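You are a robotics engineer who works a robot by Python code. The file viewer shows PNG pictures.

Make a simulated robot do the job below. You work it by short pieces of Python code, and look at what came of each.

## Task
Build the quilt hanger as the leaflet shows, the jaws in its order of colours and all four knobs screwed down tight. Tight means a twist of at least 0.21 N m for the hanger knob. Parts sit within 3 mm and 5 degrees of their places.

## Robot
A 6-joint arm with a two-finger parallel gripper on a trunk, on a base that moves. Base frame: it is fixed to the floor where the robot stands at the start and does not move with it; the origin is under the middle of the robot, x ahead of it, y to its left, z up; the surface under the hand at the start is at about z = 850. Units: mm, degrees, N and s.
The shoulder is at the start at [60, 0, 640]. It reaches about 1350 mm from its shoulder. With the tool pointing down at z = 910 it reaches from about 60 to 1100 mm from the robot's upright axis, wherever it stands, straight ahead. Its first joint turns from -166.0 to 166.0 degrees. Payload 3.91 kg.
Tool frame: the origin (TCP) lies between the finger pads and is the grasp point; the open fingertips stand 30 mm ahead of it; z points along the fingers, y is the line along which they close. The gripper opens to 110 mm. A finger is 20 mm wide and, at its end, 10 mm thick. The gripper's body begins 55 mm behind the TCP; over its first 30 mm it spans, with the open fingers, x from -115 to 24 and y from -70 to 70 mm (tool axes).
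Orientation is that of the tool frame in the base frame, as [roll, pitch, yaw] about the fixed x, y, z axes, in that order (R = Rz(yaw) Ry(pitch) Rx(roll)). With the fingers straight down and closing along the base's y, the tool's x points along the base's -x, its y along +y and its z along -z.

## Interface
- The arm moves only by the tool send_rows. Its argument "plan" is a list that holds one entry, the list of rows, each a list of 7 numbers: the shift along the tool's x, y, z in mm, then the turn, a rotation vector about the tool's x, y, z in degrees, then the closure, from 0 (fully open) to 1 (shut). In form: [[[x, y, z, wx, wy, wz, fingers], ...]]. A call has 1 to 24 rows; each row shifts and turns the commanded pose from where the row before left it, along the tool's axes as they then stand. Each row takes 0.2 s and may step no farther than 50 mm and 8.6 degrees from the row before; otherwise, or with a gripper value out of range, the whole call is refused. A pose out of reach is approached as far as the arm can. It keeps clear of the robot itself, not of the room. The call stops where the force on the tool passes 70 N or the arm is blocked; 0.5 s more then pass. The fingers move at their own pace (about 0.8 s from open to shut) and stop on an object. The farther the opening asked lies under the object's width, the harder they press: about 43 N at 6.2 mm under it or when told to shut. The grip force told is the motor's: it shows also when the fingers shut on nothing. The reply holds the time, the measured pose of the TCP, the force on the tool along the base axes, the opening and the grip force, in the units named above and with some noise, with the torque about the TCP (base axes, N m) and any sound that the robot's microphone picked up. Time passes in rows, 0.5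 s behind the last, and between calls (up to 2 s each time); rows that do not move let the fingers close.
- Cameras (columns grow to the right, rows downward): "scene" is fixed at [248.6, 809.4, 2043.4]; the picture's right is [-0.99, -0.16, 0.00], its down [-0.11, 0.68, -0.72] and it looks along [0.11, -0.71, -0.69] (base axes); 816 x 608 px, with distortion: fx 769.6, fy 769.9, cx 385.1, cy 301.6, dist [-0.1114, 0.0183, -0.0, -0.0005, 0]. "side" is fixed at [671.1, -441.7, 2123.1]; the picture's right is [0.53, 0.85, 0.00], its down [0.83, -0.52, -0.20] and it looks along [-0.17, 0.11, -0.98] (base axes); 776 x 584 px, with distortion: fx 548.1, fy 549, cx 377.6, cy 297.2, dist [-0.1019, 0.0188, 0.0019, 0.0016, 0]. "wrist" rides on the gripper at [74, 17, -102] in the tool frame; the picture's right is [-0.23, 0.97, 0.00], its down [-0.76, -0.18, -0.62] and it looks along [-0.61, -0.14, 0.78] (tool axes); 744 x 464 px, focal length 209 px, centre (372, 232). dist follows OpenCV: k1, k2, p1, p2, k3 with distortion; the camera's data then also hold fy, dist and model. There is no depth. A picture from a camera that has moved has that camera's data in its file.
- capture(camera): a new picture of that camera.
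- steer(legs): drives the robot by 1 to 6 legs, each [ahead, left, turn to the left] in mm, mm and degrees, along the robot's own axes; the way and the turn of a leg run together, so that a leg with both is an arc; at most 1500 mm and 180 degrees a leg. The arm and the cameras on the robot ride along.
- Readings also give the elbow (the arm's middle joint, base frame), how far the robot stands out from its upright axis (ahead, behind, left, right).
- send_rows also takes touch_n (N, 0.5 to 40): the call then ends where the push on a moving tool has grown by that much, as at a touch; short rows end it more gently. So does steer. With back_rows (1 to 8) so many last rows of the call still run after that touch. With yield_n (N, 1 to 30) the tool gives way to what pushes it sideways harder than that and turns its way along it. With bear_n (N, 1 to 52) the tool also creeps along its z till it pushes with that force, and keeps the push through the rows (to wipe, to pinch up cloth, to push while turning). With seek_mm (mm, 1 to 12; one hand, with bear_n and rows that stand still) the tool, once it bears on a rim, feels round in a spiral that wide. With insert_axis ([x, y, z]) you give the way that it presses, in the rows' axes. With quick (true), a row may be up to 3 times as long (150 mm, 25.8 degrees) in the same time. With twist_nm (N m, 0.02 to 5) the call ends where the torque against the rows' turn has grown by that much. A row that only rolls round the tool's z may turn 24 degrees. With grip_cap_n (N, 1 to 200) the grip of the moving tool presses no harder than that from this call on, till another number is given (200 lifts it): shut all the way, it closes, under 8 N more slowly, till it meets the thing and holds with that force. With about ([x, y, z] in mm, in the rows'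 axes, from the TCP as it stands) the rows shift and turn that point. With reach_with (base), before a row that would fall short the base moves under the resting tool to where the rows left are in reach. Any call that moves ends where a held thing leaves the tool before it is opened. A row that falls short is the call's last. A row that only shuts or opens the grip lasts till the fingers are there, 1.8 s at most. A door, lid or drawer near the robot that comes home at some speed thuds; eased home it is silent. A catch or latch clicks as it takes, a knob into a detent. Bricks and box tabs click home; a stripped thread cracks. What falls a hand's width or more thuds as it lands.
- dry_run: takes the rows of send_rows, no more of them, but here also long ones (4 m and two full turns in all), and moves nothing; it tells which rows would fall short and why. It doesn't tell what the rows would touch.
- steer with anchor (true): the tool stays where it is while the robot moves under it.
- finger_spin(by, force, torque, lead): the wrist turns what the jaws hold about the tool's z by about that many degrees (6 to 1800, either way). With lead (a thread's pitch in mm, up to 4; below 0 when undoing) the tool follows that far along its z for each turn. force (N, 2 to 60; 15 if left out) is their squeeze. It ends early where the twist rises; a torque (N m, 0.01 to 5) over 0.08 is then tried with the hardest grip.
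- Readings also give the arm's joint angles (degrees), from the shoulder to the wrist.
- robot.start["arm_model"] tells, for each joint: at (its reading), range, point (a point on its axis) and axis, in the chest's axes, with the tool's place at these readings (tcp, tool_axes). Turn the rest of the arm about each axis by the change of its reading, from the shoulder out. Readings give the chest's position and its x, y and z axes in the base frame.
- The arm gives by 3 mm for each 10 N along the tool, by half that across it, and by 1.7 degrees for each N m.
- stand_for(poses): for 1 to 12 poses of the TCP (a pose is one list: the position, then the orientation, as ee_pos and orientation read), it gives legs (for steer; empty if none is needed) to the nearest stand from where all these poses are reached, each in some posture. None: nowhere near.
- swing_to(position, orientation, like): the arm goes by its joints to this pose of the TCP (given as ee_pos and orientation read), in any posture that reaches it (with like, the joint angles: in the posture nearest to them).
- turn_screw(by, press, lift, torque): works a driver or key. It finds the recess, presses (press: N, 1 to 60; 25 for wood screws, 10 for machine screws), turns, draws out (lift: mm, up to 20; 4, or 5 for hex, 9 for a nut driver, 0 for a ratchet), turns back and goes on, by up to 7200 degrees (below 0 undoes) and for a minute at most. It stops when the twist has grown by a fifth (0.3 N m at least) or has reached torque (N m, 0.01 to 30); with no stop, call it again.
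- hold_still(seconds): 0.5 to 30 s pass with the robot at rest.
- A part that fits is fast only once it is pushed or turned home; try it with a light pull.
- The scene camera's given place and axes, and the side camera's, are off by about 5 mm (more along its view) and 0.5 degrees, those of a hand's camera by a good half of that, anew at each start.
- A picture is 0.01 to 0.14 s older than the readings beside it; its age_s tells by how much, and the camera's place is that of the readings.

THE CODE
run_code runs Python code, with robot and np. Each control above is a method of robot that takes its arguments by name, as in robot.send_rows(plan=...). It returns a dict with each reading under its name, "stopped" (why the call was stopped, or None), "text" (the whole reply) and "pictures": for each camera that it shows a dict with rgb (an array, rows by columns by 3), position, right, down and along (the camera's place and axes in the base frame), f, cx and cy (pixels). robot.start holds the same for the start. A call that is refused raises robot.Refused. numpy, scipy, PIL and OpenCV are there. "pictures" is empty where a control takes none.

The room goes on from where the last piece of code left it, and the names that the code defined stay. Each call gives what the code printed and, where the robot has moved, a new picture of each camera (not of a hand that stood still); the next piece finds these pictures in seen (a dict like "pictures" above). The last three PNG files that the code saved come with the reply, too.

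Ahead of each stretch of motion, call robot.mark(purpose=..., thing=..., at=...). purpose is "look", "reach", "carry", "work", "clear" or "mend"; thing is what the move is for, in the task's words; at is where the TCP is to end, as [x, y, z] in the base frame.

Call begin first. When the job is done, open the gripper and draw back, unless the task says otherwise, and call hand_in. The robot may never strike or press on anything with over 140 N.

Request:
begin()

```text
The code runs in /workdir/runs/start0.
t: 0.0
ee_pos: [385.5, -508.0, 1175.9]
orientation: [179.9, -0.1, 180.0]
contact_force: [0.4, 0.1, 0.3]
ft_torque: [0.0, 0.03, 0.02]
opening: 110.1
grip_force: 0.1
joint angles: [57.5, 2.6, 0.0, 76.0, 0.0, 101.3, -57.5]
elbow: [96.5, -60.1, 1229.5]
robot x, y, heading: [-3.7, 0.5, 0.1]
stands out: [507.0, 305.0, 305.0, 579.0]
chest position: [61.0, -2.4, 638.9]
chest axes: [[1.0, 0.0, -0.0021], [0.0, 1.0, 0.0019], [0.0021, -0.0019, 1.0]]
at 0 s; pictures: scene, wrist, side
```

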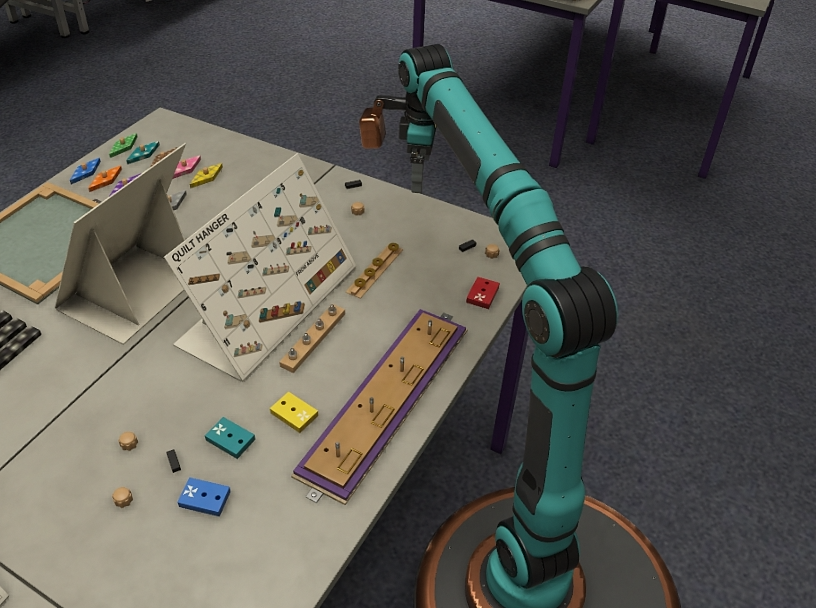

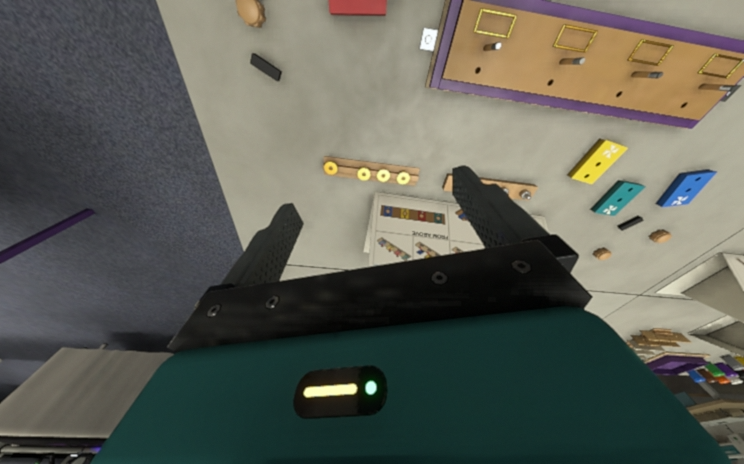

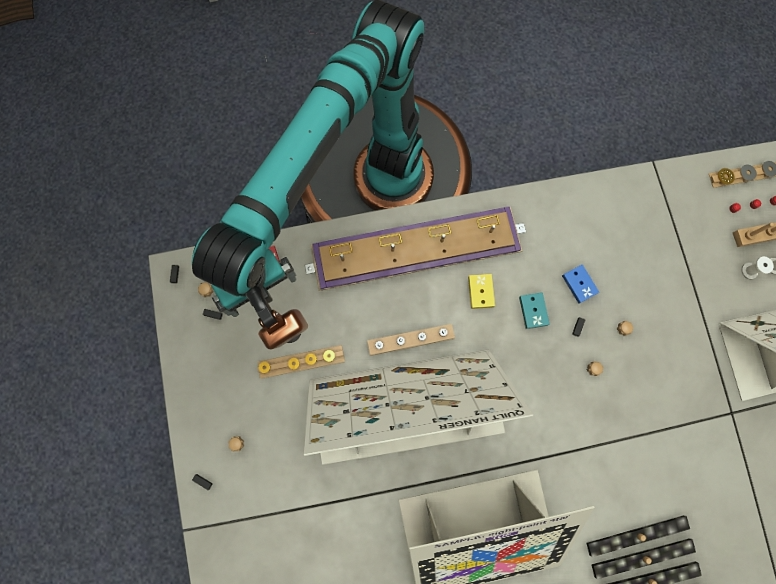

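```python
import cv2, json
from PIL import Image
print(robot.start.keys())
for k,v in robot.start.items():
    if k!='pictures': print(k, v)
P=robot.start['pictures']
for c in P:
    print(c,{k:(v if k!='rgb' else v.shape) for k,v in P[c].items()})
def crop(rgb,x0,y0,x1,y1,s,name):
    im=Image.fromarray(rgb[y0:y1,x0:x1]).resize((int((x1-x0)*s),int((y1-y0)*s)),Image.LANCZOS); im.save(name)
crop(P['scene']['rgb'],155,145,375,390,5,'a.png')
crop(np.ascontiguousarray(P['side']['rgb']),295,340,545,470,5,'b.png')
Image.open('b.png').rotate(180).save('b.png')
```

```text
dict_keys(['stopped', 'text', 't', 'ee_pos', 'orientation', 'contact_force', 'ft_torque', 'opening', 'grip_force', 'joint angles', 'elbow', 'robot x, y, heading', 'stands out', 'chest position', 'chest axes', 'pictures', 'arm_model'])
stopped None
text t: 0.0
ee_pos: [385.5, -508.0, 1175.9]
orientation: [179.9, -0.1, 180.0]
contact_force: [0.4, 0.1, 0.3]
ft_torque: [0.0, 0.03, 0.02]
opening: 110.1
grip_force: 0.1
joint angles: [57.5, 2.6, 0.0, 76.0, 0.0, 101.3, -57.5]
elbow: [96.5, -60.1, 1229.5]
robot x, y, heading: [-3.7, 0.5, 0.1]
stands out: [507.0, 305.0, 305.0, 579.0]
chest position: [61.0, -2.4, 638.9]
chest axes: [[1.0, 0.0, -0.0021], [0.0, 1.0, 0.0019], [0.0021, -0.0019, 1.0]]
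t 0.0
ee_pos [385.5, -508.0, 1175.9]
orientation [179.9, -0.1, 180.0]
contact_force [0.4, 0.1, 0.3]
ft_torque [0.0, 0.03, 0.02]
opening 110.1
grip_force 0.1
joint angles [57.5, 2.6, 0.0, 76.0, 0.0, 101.3, -57.5]
elbow [96.5, -60.1, 1229.5]
robot x, y, heading [-3.7, 0.5, 0.1]
stands out [507.0, 305.0, 305.0, 579.0]
chest position [61.0, -2.4, 638.9]
chest axes [[1.0, 0.0, -0.0021], [0.0, 1.0, 0.0019], [0.0021, -0.0019, 1.0]]
arm_model {'at': [57.52, 2.61, 0.0, 75.98, 0.02, 101.34, -57.51], 'range': [[-164.0, 164.0], [-84.0, 118.0], [0.0, 0.0], [2.0, 147.0], [-164.0, 164.0], [-115.0, 115.0], [-172.0, 172.0]], 'point': [[-1.1, 0.9, -149.3], [-1.4, 1.2, 0.7], [2.6, -5.3, 178.3], [36.7, -59.4, 590.9], [123.8, -196.3, 671.3], [319.5, -503.9, 746.0], [319.7, -504.1, 676.0]], 'axis': [[0.0021, -0.0019, -1.0], [0.8435, 0.5371, 0.0008], [0.0, 0.0, 0.0], [0.8435, 0.5371, 0.0008], [0.526, -0.8265, 0.2006], [0.8435, 0.5371, 0.0012], [0.0032, -0.0028, -1.0]], 'slides': [False, False, False, False, False, False, False], 'tcp': [320.1, -504.5, 541.0], 'tool_axes': [[-1.0, 0.0001, -0.0032], [0.0001, 1.0, -0.0028], [0.0032, -0.0028, -1.0]]}
scene {'position': array([ 248.6,  809.4, 2043.4]), 'right': array([-0.9874, -0.1585,  0.    ]), 'down': array([-0.1093,  0.681 , -0.7241]), 'along': array([ 0.1147, -0.715 , -0.6897]), 'f': 769.6, 'cx': 385.1, 'cy': 301.6, 'fy': 769.9, 'dist': array([-0.1114,  0.0183, -0.    , -0.0005,  0.    ]), 'model': 'radial', 'age_s': 0.079, 'rgb': (608, 816, 3)}
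wrist {'position': array([ 311.2, -491.5, 1279.1]), 'right': array([2.273e-01, 9.738e-01, 2.000e-04]), 'down': array([ 0.7625, -0.1782,  0.622 ]), 'along': array([ 0.6057, -0.1412, -0.7831]), 'f': 208.7, 'cx': 372.0, 'cy': 232.0, 'age_s': 0.054, 'rgb': (464, 744, 3)}
side {'position': array([ 671.1, -441.7, 2123.1]), 'right': array([0.53 , 0.848, 0.   ]), 'down': array([ 0.8304, -0.519 , -0.2028]), 'along': array([-0.1719,  0.1075, -0.9792]), 'f': 548.1, 'cx': 377.6, 'cy': 297.2, 'fy': 549.0, 'dist': array([-0.1019,  0.0188,  0.0019,  0.0016,  0.    ]), 'model': 'radial', 'age_s': 0.054, 'rgb': (584, 776, 3)}
at 0 s; pictures: a.png, b.png
```

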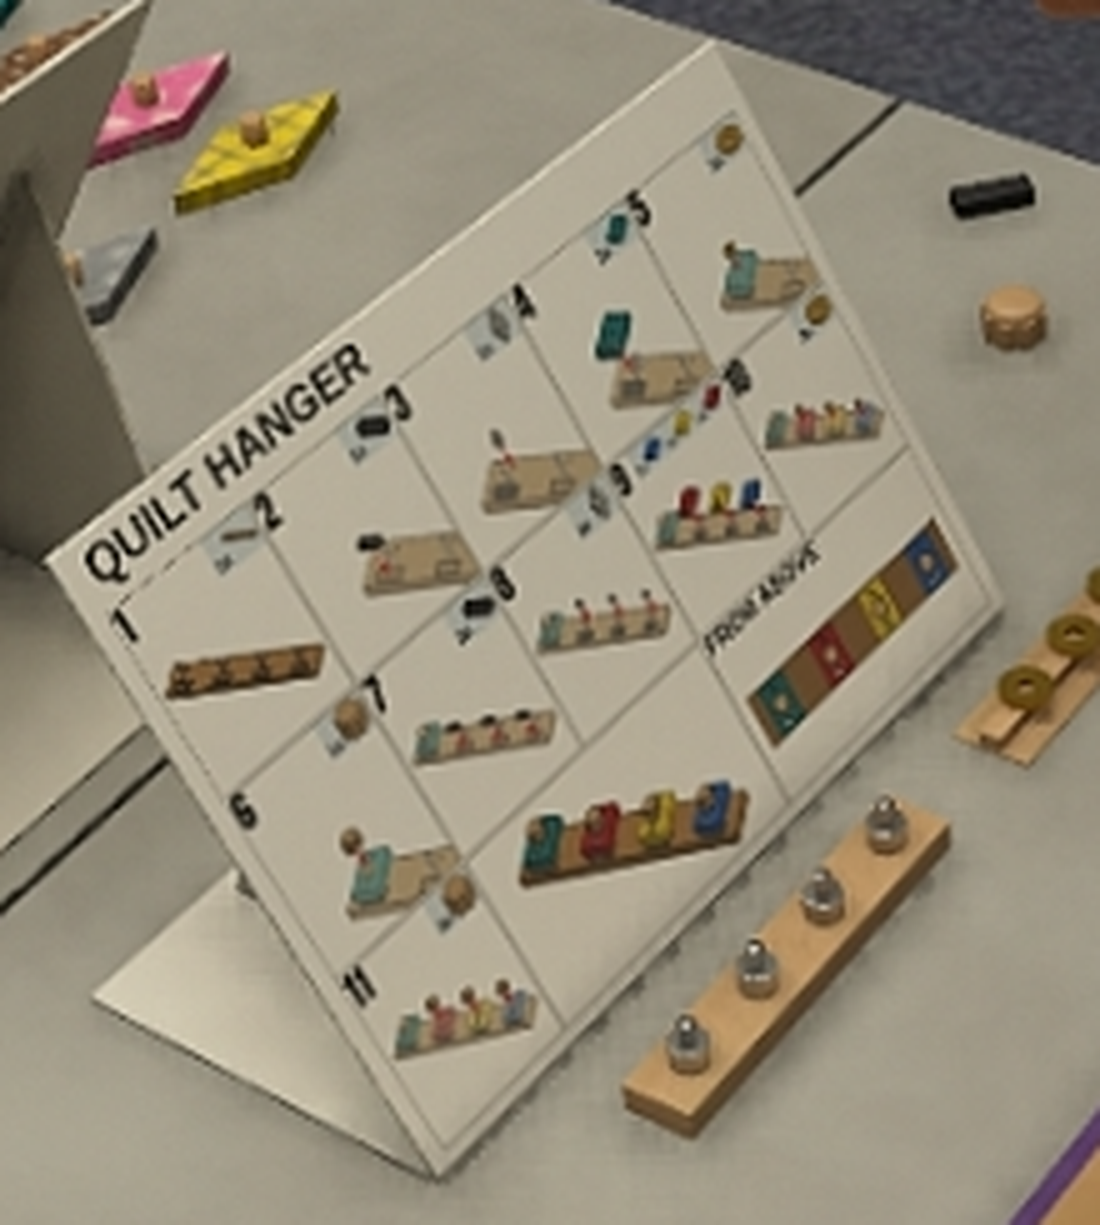

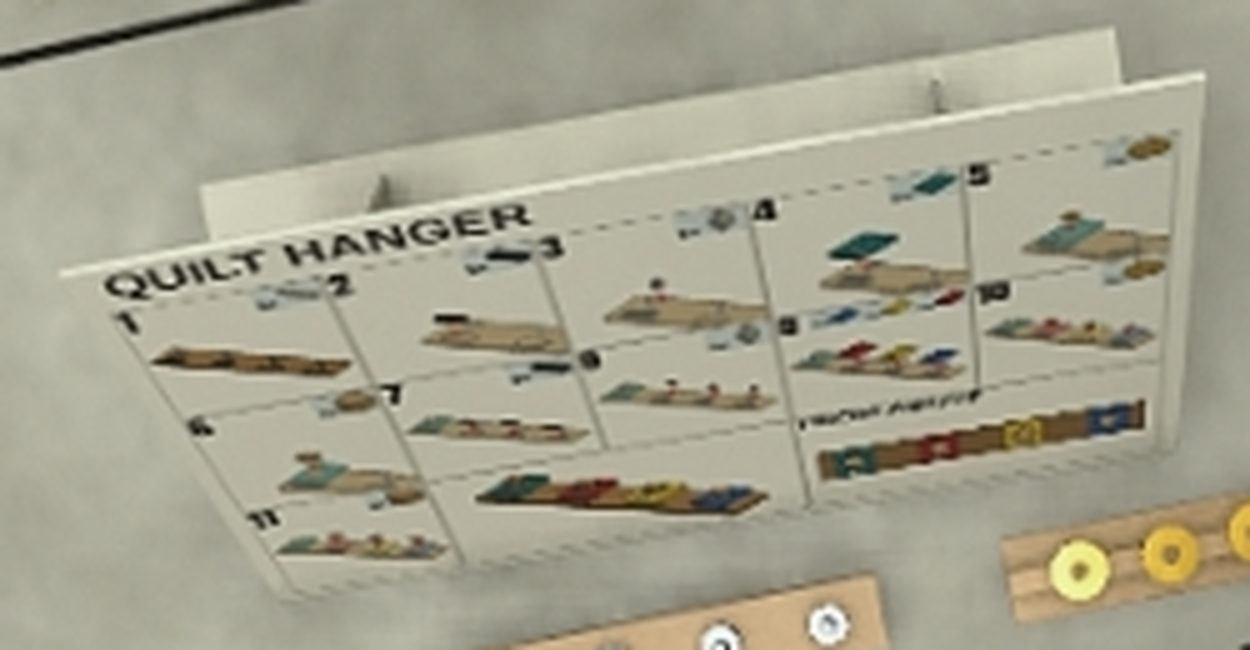

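```python
def cap(c):
    r=robot.capture(camera=c); return r['pictures'][c]
def avg(c,n=8):
    ps=[cap(c) for i in range(n)]
    p=dict(ps[-1]); p['rgb']=np.mean([q['rgb'].astype(np.float32) for q in ps],0).round().astype(np.uint8)
    return p
S0=avg('scene',12); D0=avg('side',12); W0=avg('wrist',12)
def camKR(p):
    R=np.array([p['right'],p['down'],p['along']],float)
    K=np.array([[p['f'],0,p['cx']],[0,p.get('fy',p['f']),p['cy']],[0,0,1.]])
    d=np.array(p.get('dist',np.zeros(5)),float)
    return K,R,d,np.array(p['position'],float)
def proj(p,X):
    K,R,d,C=camKR(p); X=np.atleast_2d(np.array(X,float))
    Y=(X-C)@R.T
    x=Y[:,0]/Y[:,2]; y=Y[:,1]/Y[:,2]; r2=x*x+y*y
    rad=1+d[0]*r2+d[1]*r2**2+d[4]*r2**3
    xd=x*rad+2*d[2]*x*y+d[3]*(r2+2*x*x); yd=y*rad+d[2]*(r2+2*y*y)+2*d[3]*x*y
    return np.stack([K[0,0]*xd+K[0,2],K[1,1]*yd+K[1,2]],1)
def ray(p,uv):
    K,R,d,C=camKR(p)
    n=cv2.undistortPointsIter(np.array(uv,float).reshape(1,1,2),K,d,None,None,(cv2.TERM_CRITERIA_COUNT|cv2.TERM_CRITERIA_EPS,50,1e-9)).reshape(2)
    v=np.linalg.inv(R)@np.array([n[0],n[1],1.]); return C,v/np.linalg.norm(v)
def onz(p,uv,z):
    C,v=ray(p,uv); return C+v*(z-C[2])/v[2]
def tri(obs):
    A=np.zeros((3,3)); b=np.zeros(3); rs=[]
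    for p,uv in obs:
        C,v=ray(p,uv); M=np.eye(3)-np.outer(v,v); A+=M; b+=M@C; rs.append((C,M))
    X=np.linalg.solve(A,b); return X,[float(np.linalg.norm(M@(X-C))) for C,M in rs]
def warp_quad(rgb,q,w,h):
    H=cv2.getPerspectiveTransform(np.float32([[0,0],[w,0],[w,h],[0,h]]),np.float32(q))
    return cv2.warpPerspective(rgb,H,(w,h),flags=cv2.INTER_LANCZOS4|cv2.WARP_INVERSE_MAP)
q=[[155+47/5,145+558/5],[155+712/5,145+42/5],[155+1003/5,145+607/5],[155+437/5,145+1177/5]]
q=np.array(q)-0.4
Image.fromarray(warp_quad(S0['rgb'],q,1500,1050)).save('a.png')
crop(S0['rgb'],280,290,480,510,5.5,'b.png')
crop(W0['rgb'],400,0,744,260,4,'c.png')
```

```text
at 0 s; pictures: a.png, b.png, c.png
```

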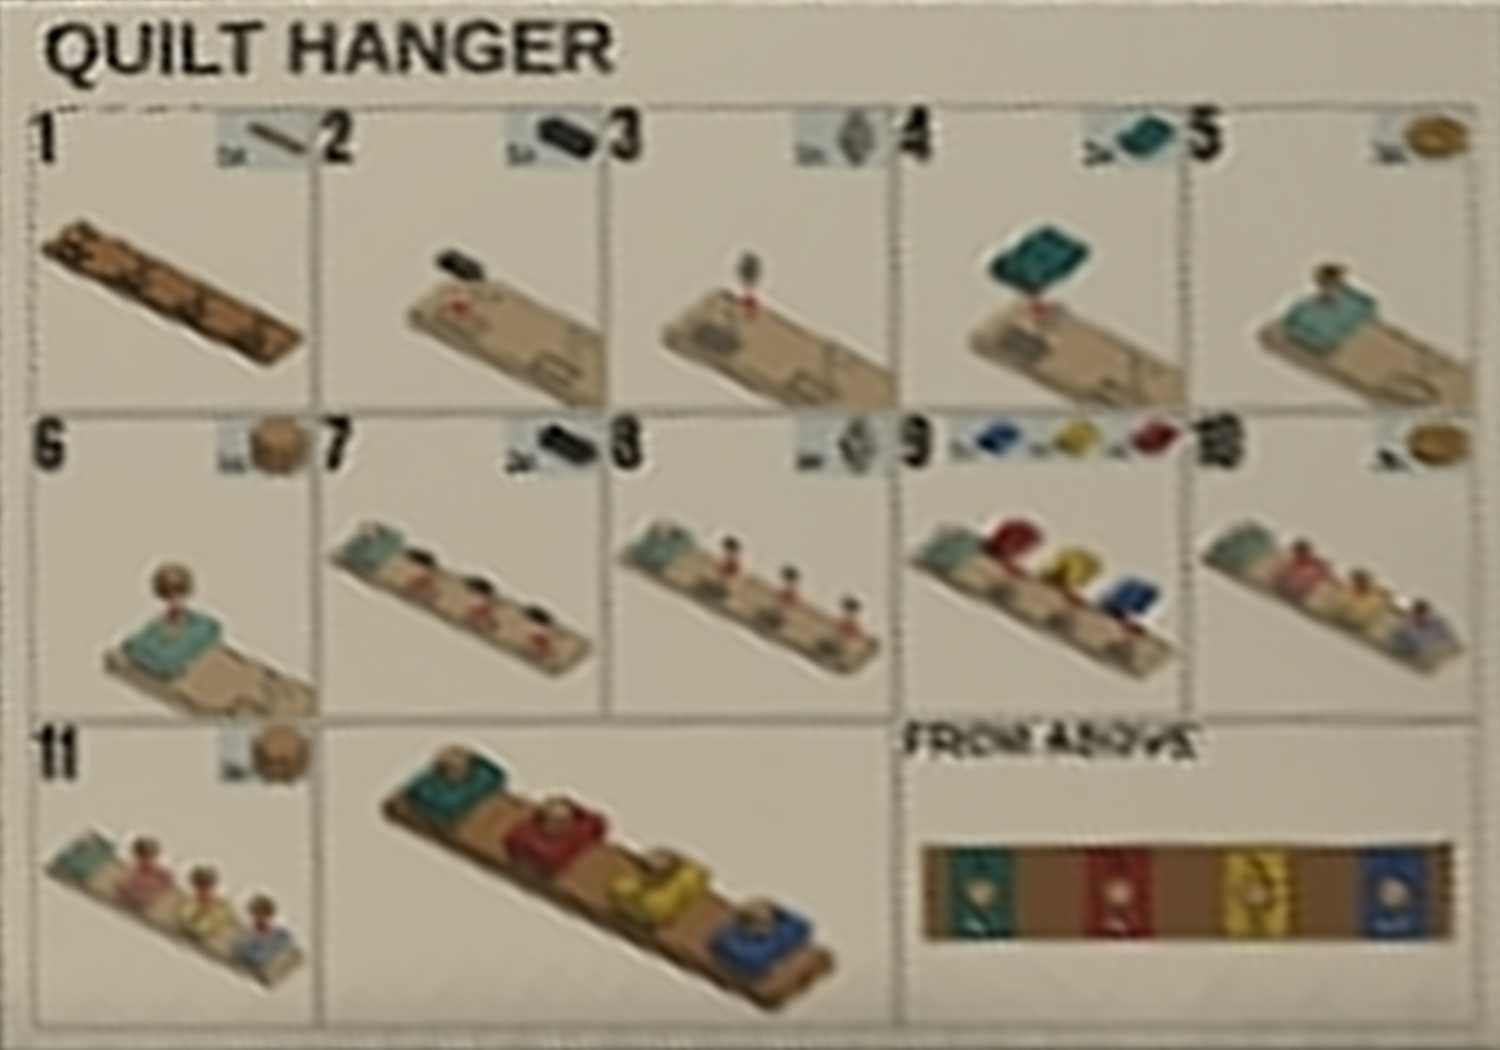

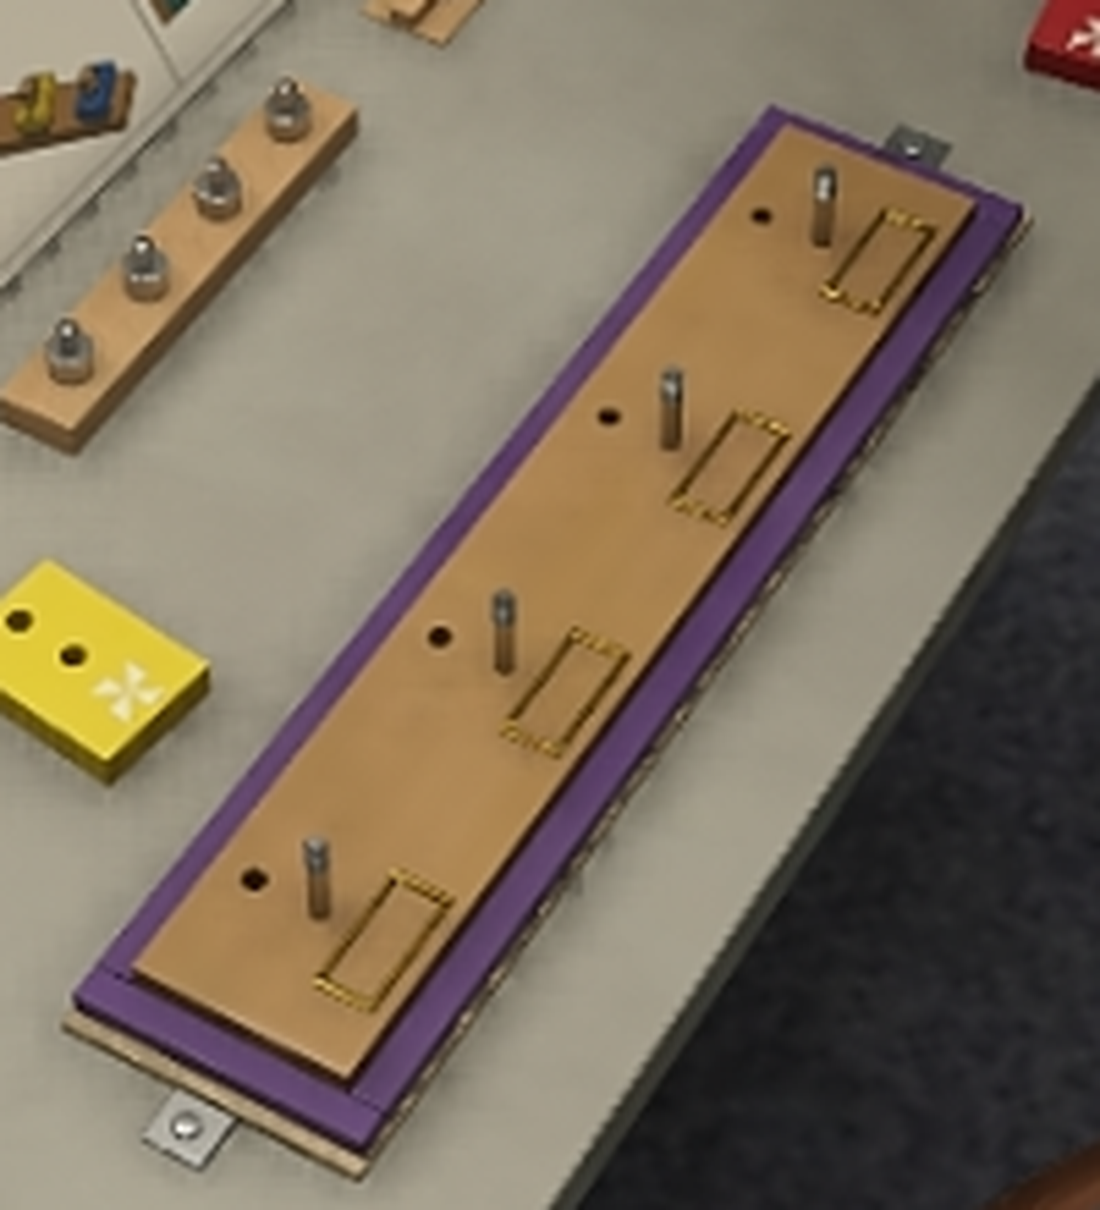

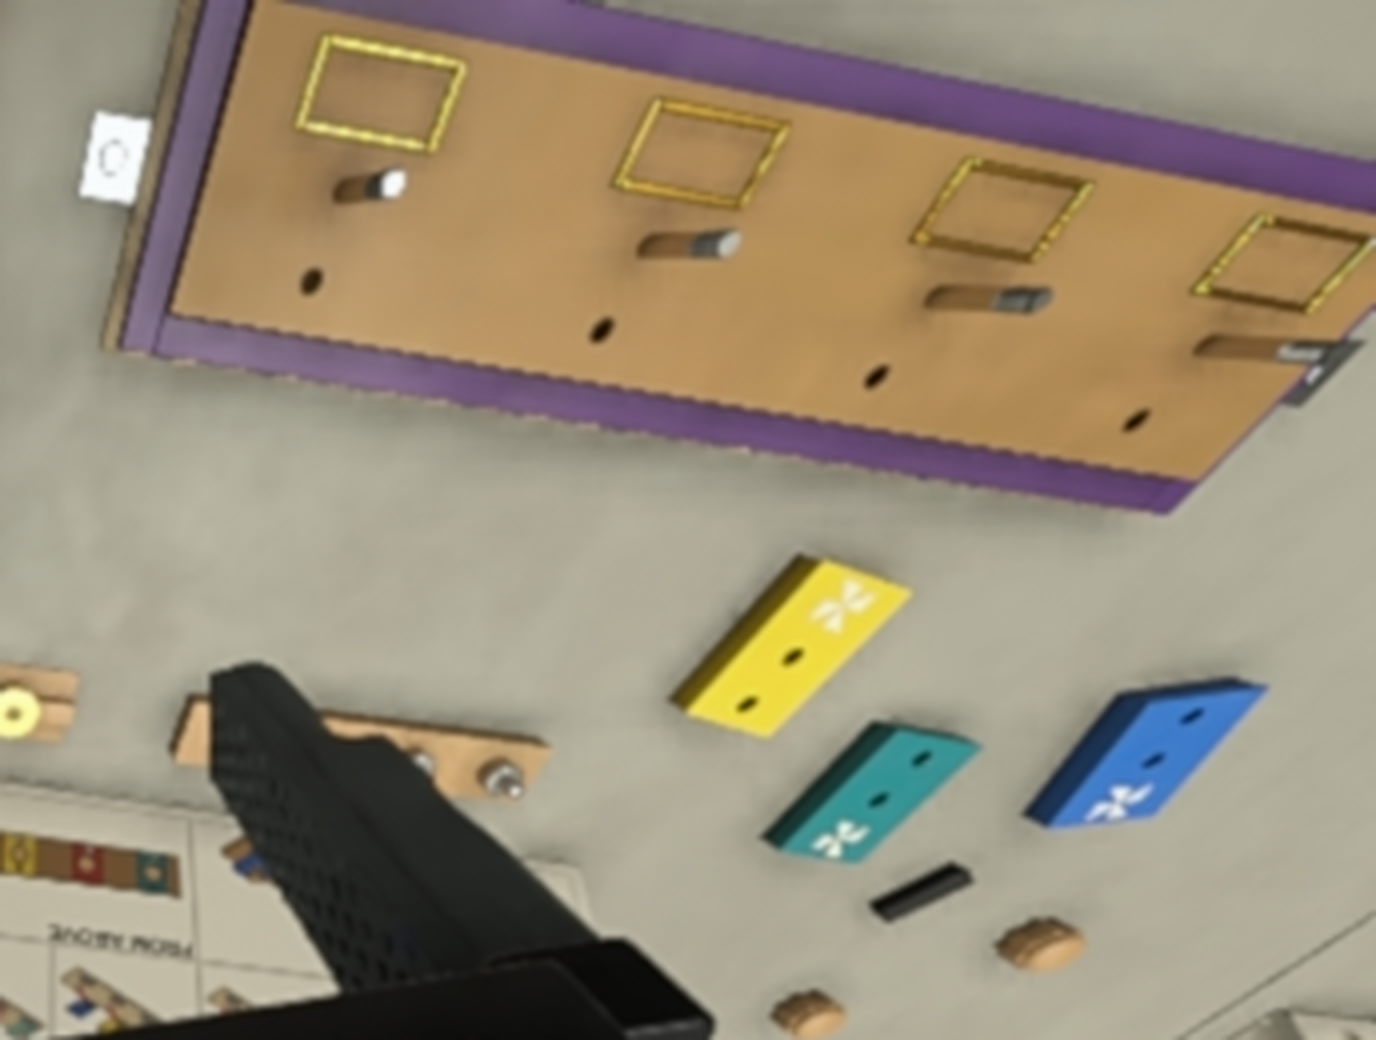

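```python
def crop(rgb,x0,y0,x1,y1,s,name,grid=0):
    im=cv2.resize(np.ascontiguousarray(rgb[y0:y1,x0:x1]),None,fx=s,fy=s,interpolation=cv2.INTER_CUBIC)
    if grid:
        for x in range((x0//grid+1)*grid,x1,grid):
            X=int((x-x0+0.5)*s); cv2.line(im,(X,0),(X,10),(255,0,0),1); cv2.putText(im,str(x),(X-12,22),0,0.4,(255,0,0),1)
        for y in range((y0//grid+1)*grid,y1,grid):
            Y=int((y-y0+0.5)*s); cv2.line(im,(0,Y),(10,Y),(255,0,0),1); cv2.putText(im,str(y),(12,Y+4),0,0.4,(255,0,0),1)
    Image.fromarray(im).save(name)
crop(D0['rgb'],140,230,380,510,4,'a.png',20)
crop(D0['rgb'],350,190,650,390,5,'b.png',20)
crop(S0['rgb'],330,165,520,325,6,'c.png',20)
```

```text
at 0 s; pictures: a.png, b.png, c.png
```

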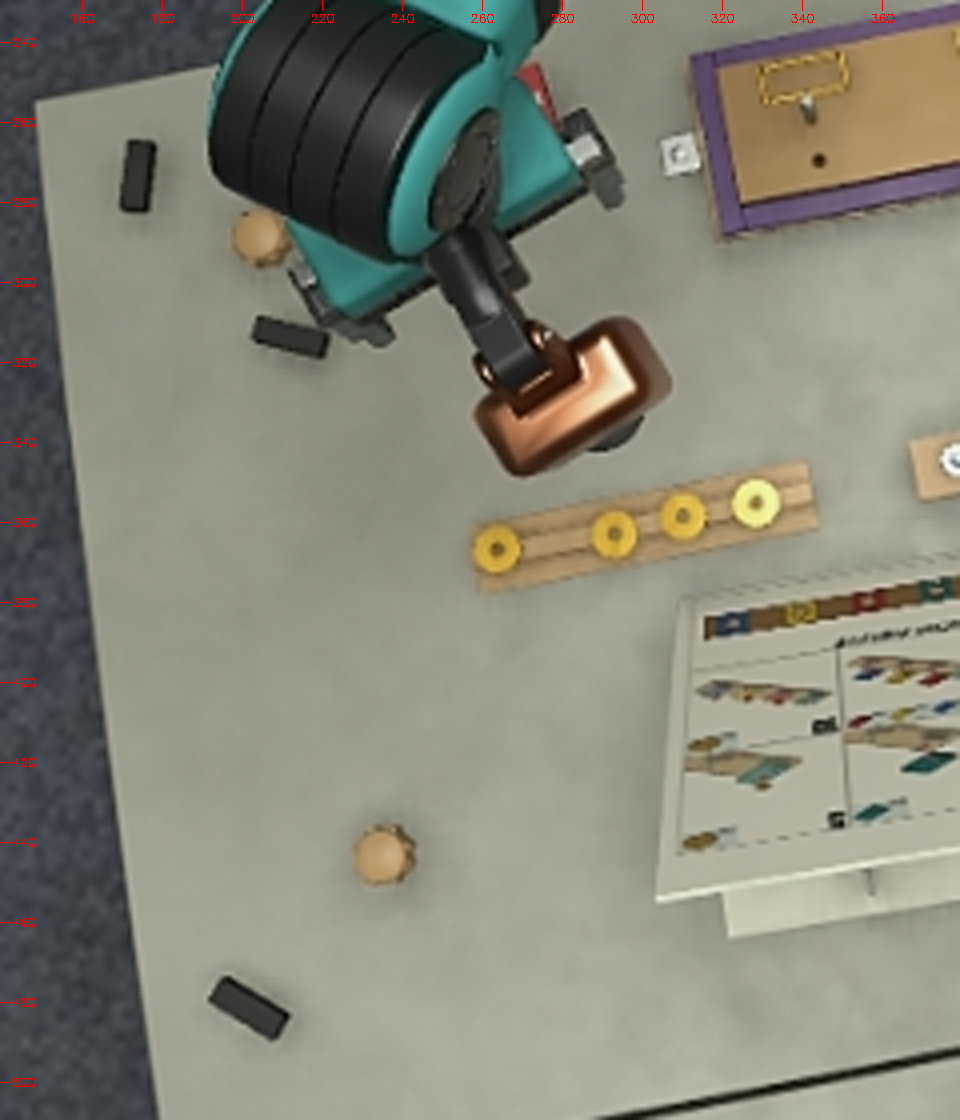

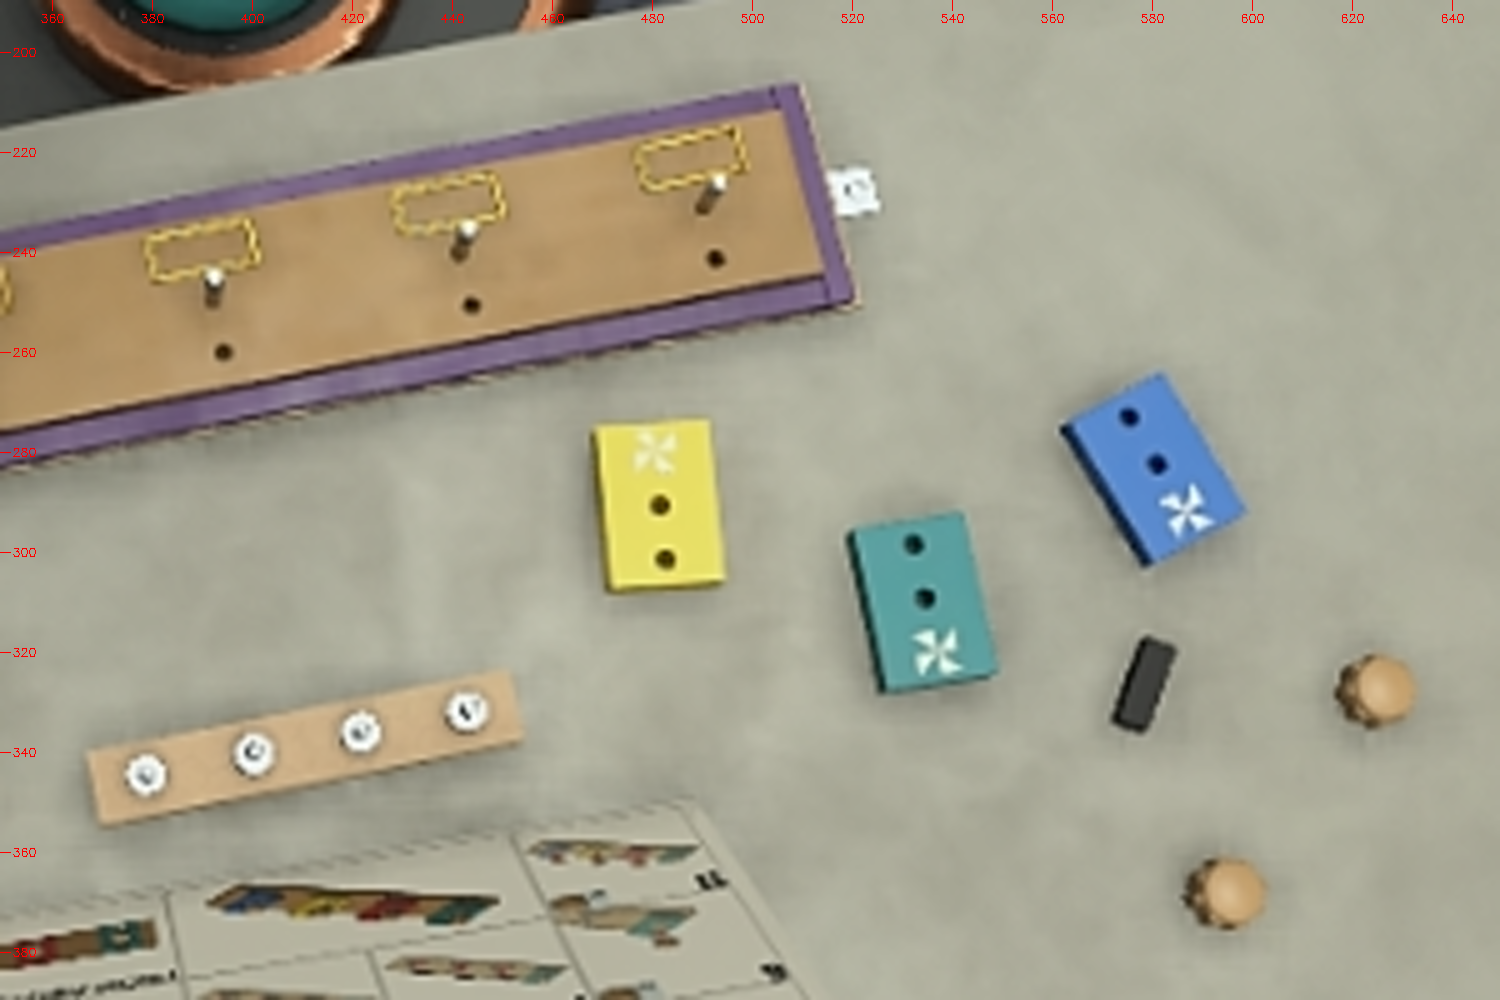

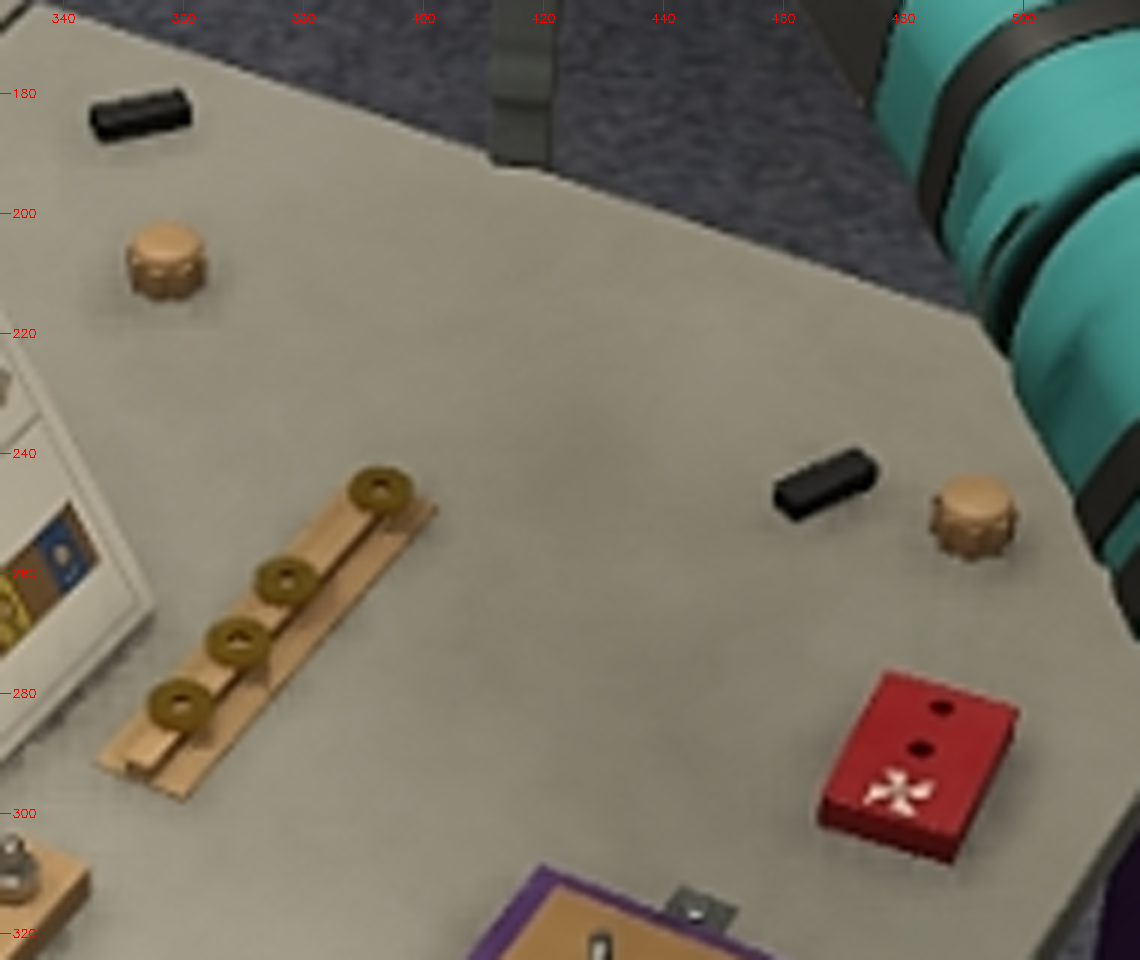

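```python
def blob(p,uv,r=4,dark=True):
    g=p['rgb'].astype(np.float32)
    u,v=uv
    for it in range(3):
        x0,y0=int(round(u))-r-1,int(round(v))-r-1
        w=g[y0:y0+2*r+3,x0:x0+2*r+3]
        yy,xx=np.mgrid[y0:y0+2*r+3,x0:x0+2*r+3]
        rr=np.hypot(xx-u,yy-v)
        L=w.sum(2)
        bg=np.median(L[(rr>r-0.7)&(rr<r+1)])
        d=(bg-L) if dark else (L-bg)
        d=d*(rr<=r); d=np.clip(d-0.2*d.max(),0,None)
        u,v=(d*xx).sum()/d.sum(),(d*yy).sum()/d.sum()
    return np.array([u,v])
def c2p(x0,y0,s,X,Y): return (x0+(X+0.5)/s-0.5, y0+(Y+0.5)/s-0.5)
F={}
def add(n,cam,uv,r=4,dark=True,ref=True):
    p={'S':S0,'D':D0,'W':W0}[cam]
    F.setdefault(n,{})[cam]=blob(p,uv,r,dark) if ref else np.array(uv,float)
for n,XY in zip(['h1','h2','h3','h4'],[(255,880),(440,636),(609,416),(762,216)]): add(n,'S',c2p(280,290,5.5,*XY))
for n,XY in zip(['h1','h2','h3'],[(716,259),(472,305),(224,352)]): add(n,'D',c2p(350,190,5,*XY))
add('h4','D',c2p(140,230,4,819,160))
for n,XY in zip(['h1','h2','h3','h4'],[(1136,420),(877,376),(602,330),(312,282)]): add(n,'W',c2p(400,0,4,*XY),5)
for n,XY in zip(['yc','ye','tc','te','bc','be'],[(660,505),(666,559),(925,598),(914,544),(1157,464),(1129,417)]): add(n,'D',c2p(350,190,5,*XY))
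for n,XY in zip(['yc','ye','tc','te','bc','be'],[(793,657),(747,705),(879,800),(922,759),(1153,761),(1192,716)]): add(n,'W',c2p(400,0,4,*XY))
for n,uv in zip(['yc','ye','tc','te','bc','be'],[(293,409),(283,403),(230,435),(241,440),(204,495),(217,497)]): add(n,'S',uv)
for n in F:
    obs=[({'S':S0,'D':D0,'W':W0}[c],F[n][c]) for c in F[n]]
    X,e=tri(obs); X2,e2=tri(obs[:2]) if list(F[n])[:2]==['S','D'] else tri([obs[0],obs[2]])
    print(n,{c:F[n][c].round(1).tolist() for c in F[n]},X.round(1),np.round(e,1),X2.round(1))
crop(S0['rgb'],100,380,330,530,6,'a.png',20)
crop(W0['rgb'],220,0,460,270,5,'b.png',20)
crop(S0['rgb'],270,295,360,380,12,'c.png',10)
```

```text
h1 {'S': [325.8, 449.5], 'D': [492.7, 241.3], 'W': [683.5, 104.7]} [483.    3.4 873.4] [5.5 2.6 4.3] [485.1   2.3 873.1]
h2 {'S': [359.5, 405.3], 'D': [443.9, 250.6], 'W': [618.6, 93.7]} [ 440.7 -109.2  872.9] [5.5 2.4 4.1] [ 442.8 -110.1  873. ]
h3 {'S': [390.3, 365.3], 'D': [394.2, 260.0], 'W': [550.0, 82.2]} [ 398.1 -221.8  872.3] [5.4 2.6 3.5] [ 399.8 -222.5  872.5]
h4 {'S': [418.0, 328.8], 'D': [344.3, 269.7], 'W': [477.4, 69.9]} [ 355.7 -334.6  871.5] [5.4 2.6 3.3] [ 357.5 -334.8  872.1]
yc {'D': [481.6, 290.6], 'W': [597.8, 163.7], 'S': [292.8, 408.8]} [568.2 -85.1 865.1] [2.7 4.2 5.5] [570.2 -86.3 865.6]
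ye {'D': [482.7, 301.4], 'W': [586.4, 175.6], 'S': [283.0, 402.4]} [591.  -97.4 865. ] [2.9 4.  5.5] [592.9 -98.6 865.6]
tc {'D': [534.7, 309.1], 'W': [619.2, 199.5], 'S': [229.4, 434.9]} [671.3  -3.4 865.7] [2.7 4.3 5.5] [673.3  -4.7 866.5]
te {'D': [532.4, 298.4], 'W': [629.8, 189.2], 'S': [240.1, 441.1]} [647.4   6.8 865.6] [2.6 4.2 5.3] [649.3   5.5 866.1]
bc {'D': [581.0, 282.4], 'W': [688.0, 189.7], 'S': [203.6, 494.1]} [677.8 129.9 866.1] [2.8 5.  5.8] [680.2 128.4 866.3]
be {'D': [575.4, 273.0], 'W': [697.5, 178.6], 'S': [217.3, 497.2]} [651.8 131.8 866.3] [2.7 4.9 5.8] [654.1 130.4 866.6]
at 0 s; pictures: a.png, b.png, c.png
```

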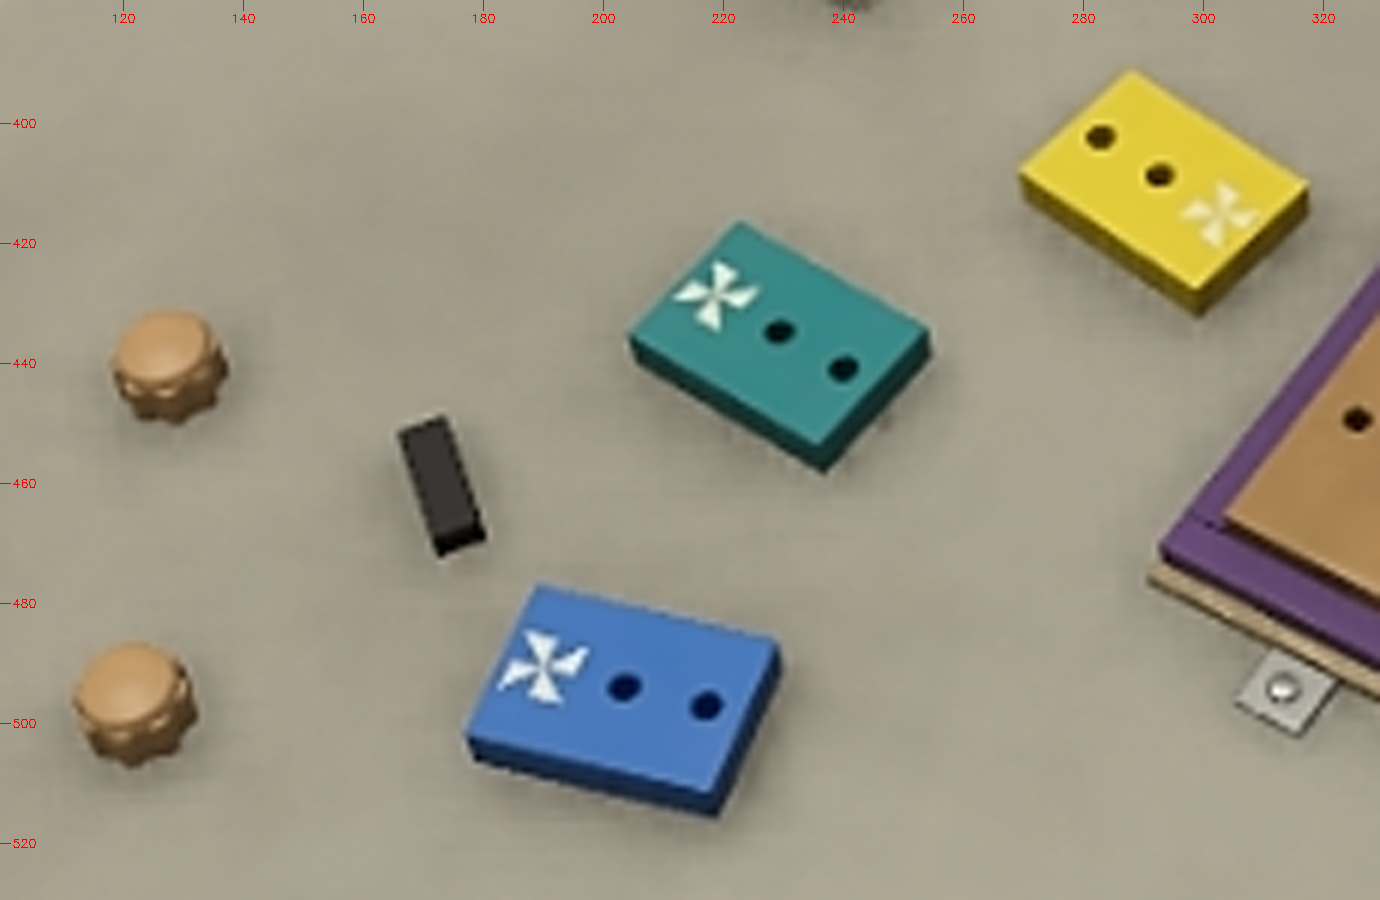

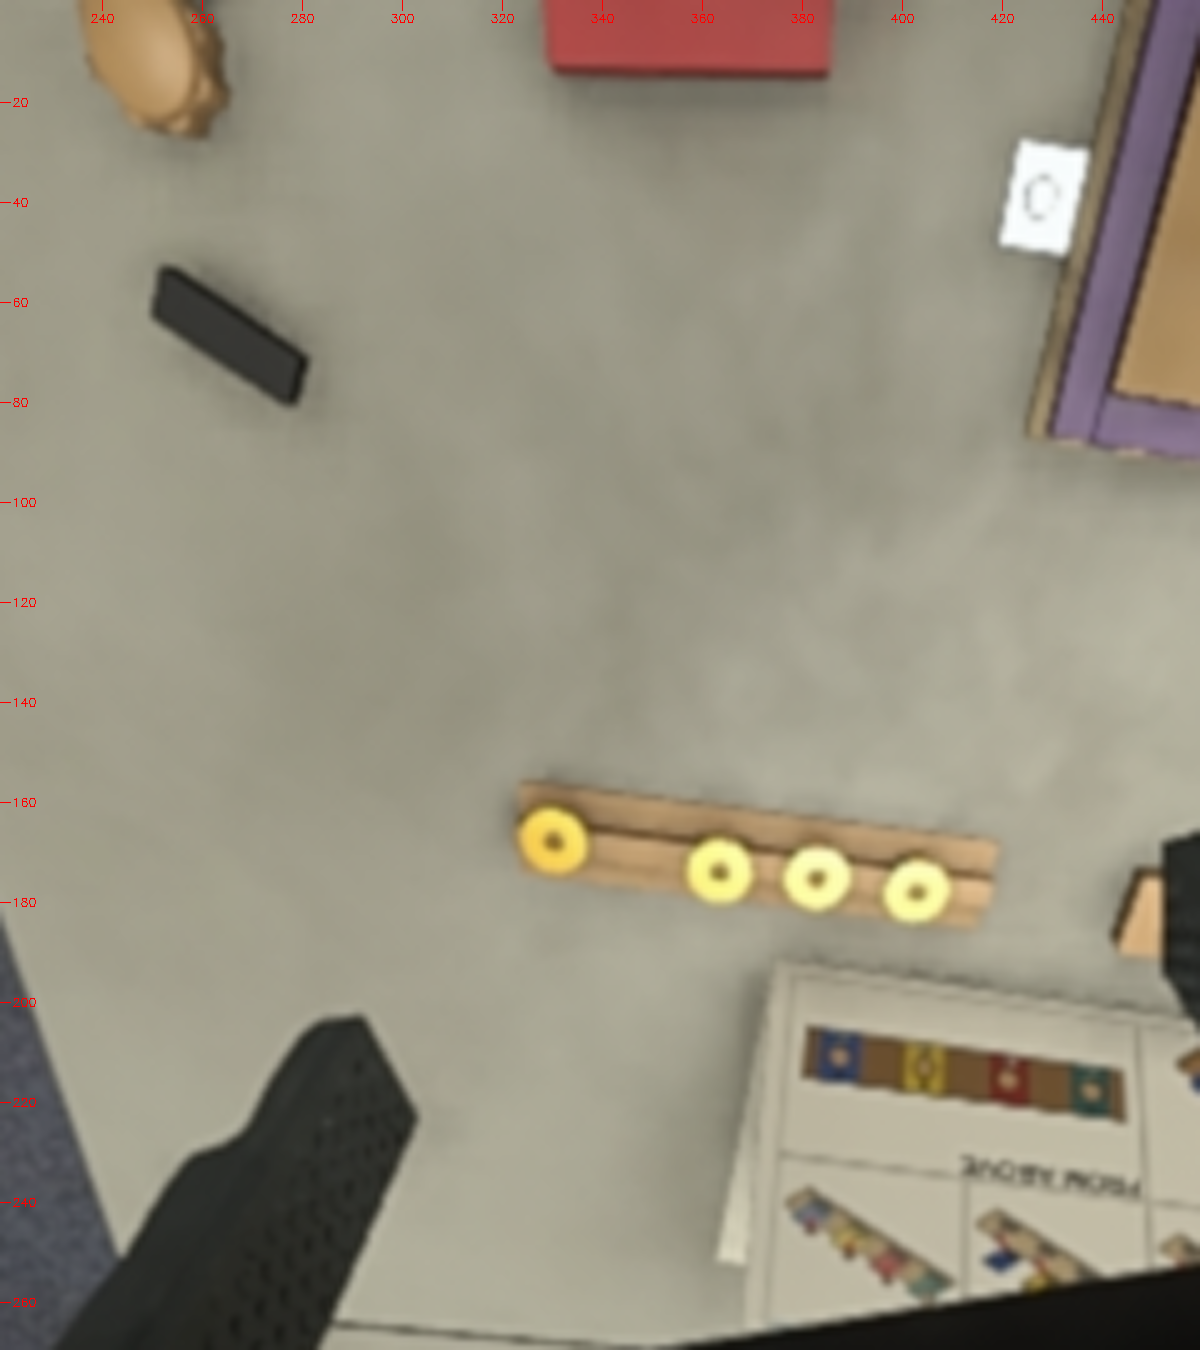

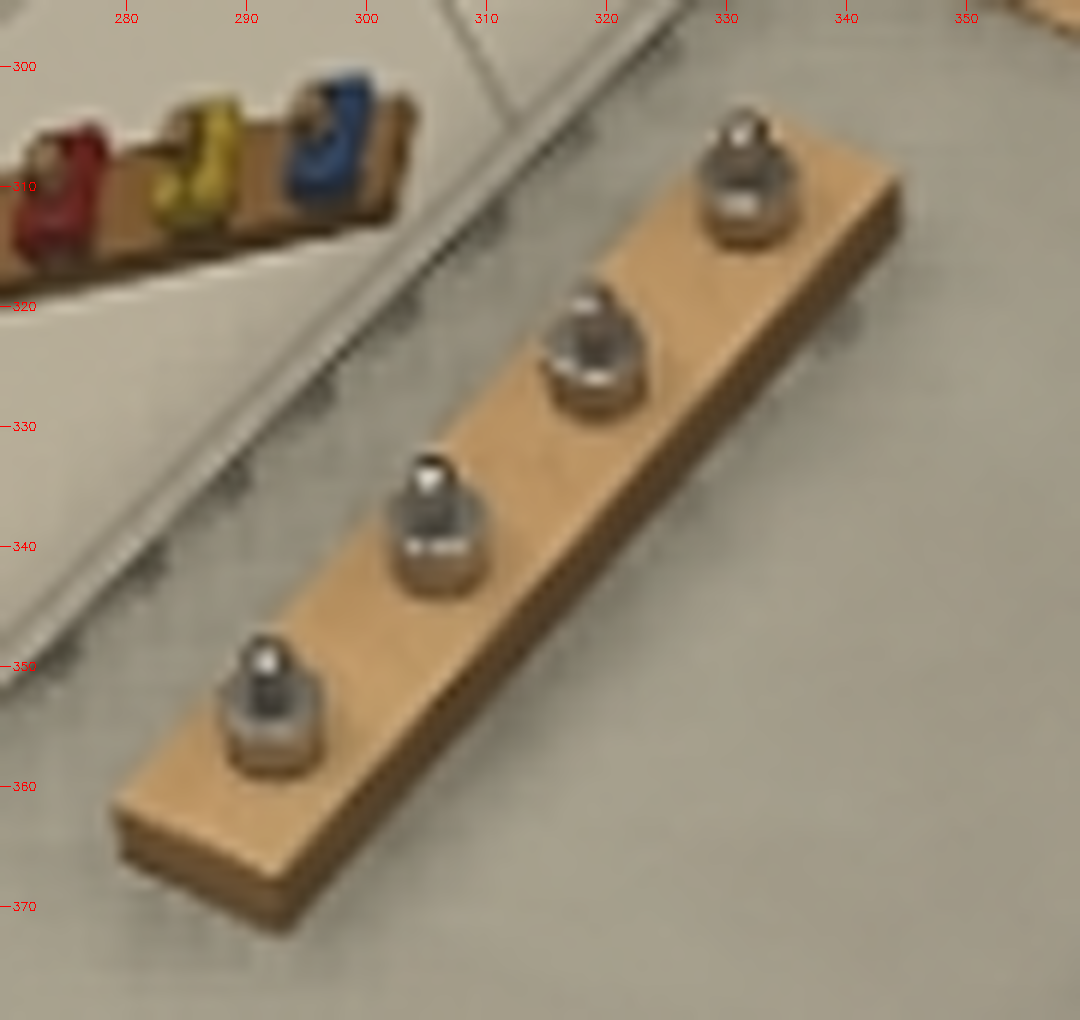

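```python
from scipy.spatial.transform import Rotation as Rot
from scipy.optimize import least_squares
for n,XY in zip(['w1','w2','w3','w4'],[(917,891),(817,878),(720,872),(553,840)]): add(n,'W',c2p(220,0,5,*XY),3)
for n,XY in zip(['w1','w2','w3','w4'],[(756,502),(683,516),(615,534),(497,549)]): add(n,'D',c2p(140,230,4,*XY),3)
for n,XY in zip(['w1','w2','w3','w4'],[(180,705),(239,641),(286,581),(381,490)]): add(n,'S',c2p(330,165,6,*XY),3,False,False)
for n,XY in zip(['rc','re'],[(921,749),(941,708)]): add(n,'S',c2p(330,165,6,*XY),4)
add('tabR','W',c2p(220,0,5,1042,197),ref=False); add('tabR','D',c2p(140,230,4,680,154),ref=False); add('tabR','S',c2p(330,165,6,696,914),ref=False)
for n in ['w1','w2','w3','w4','tabR']:
    obs=[({'S':S0,'D':D0,'W':W0}[c],F[n][c]) for c in F[n]]
    X,e=tri(obs); print(n,X.round(1),np.round(e,1))
rs=[robot.capture(camera='wrist') for i in range(6)]
for r in rs: print(r.get('t'),r.get('ee_pos'),r.get('orientation'),r['pictures']['wrist']['position'],r['pictures']['wrist']['along'])
print(rs[0]['text'])
# ortho views
def ortho(p,z,x0,x1,y0,y1,s,name=None):
    # picture: up=+x, left=+y
    xs=np.arange(x1,x0,-1/s); ys=np.arange(y1,y0,-1/s)
    XX,YY=np.meshgrid(xs,ys,indexing='ij')
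    uv=proj(p,np.stack([XX.ravel(),YY.ravel(),np.full(XX.size,z)],1)).reshape(XX.shape+(2,)).astype(np.float32)
    im=cv2.remap(p['rgb'],uv[...,0],uv[...,1],cv2.INTER_CUBIC)
    for x in range(int(np.ceil(x0/50))*50,int(x1),50):
        Y=int((x1-x)*s); cv2.line(im,(0,Y),(8,Y),(255,0,0),1); cv2.putText(im,str(x),(10,Y+4),0,0.4,(255,0,0),1)
    for y in range(int(np.ceil(y0/50))*50,int(y1),50):
        X=int((y1-y)*s); cv2.line(im,(X,0),(X,8),(255,0,0),1); cv2.putText(im,str(y),(X-14,20),0,0.4,(255,0,0),1)
    if name: Image.fromarray(im).save(name)
    return im
ortho(D0,862,100,950,-950,300,1.2,'a.png');
```

```text
w1 [ 508.5 -470.3  862.1] [1.6 3.3 4.6]
w2 [ 492.6 -510.2  862.1] [1.5 3.4 4.6]
w3 [ 480.6 -549.1  861.7] [1.3 3.5 4.7]
w4 [ 452.5 -611.8  861. ] [1.3 3.4 4.7]
tabR [ 302.5 -401.8  850.3] [3.4 2.2 5.4]
None None None [ 311.2 -491.5 1279.1] [ 0.6057 -0.1412 -0.7831]
None None None [ 311.2 -491.5 1279.1] [ 0.6057 -0.1412 -0.7831]
None None None [ 311.2 -491.5 1279.1] [ 0.6057 -0.1412 -0.7831]
None None None [ 311.2 -491.5 1279.1] [ 0.6057 -0.1412 -0.7831]
None None None [ 311.2 -491.5 1279.1] [ 0.6057 -0.1412 -0.7831]
None None None [ 311.2 -491.5 1279.1] [ 0.6057 -0.1412 -0.7831]
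taken
at 0 s; pictures: a.png
```

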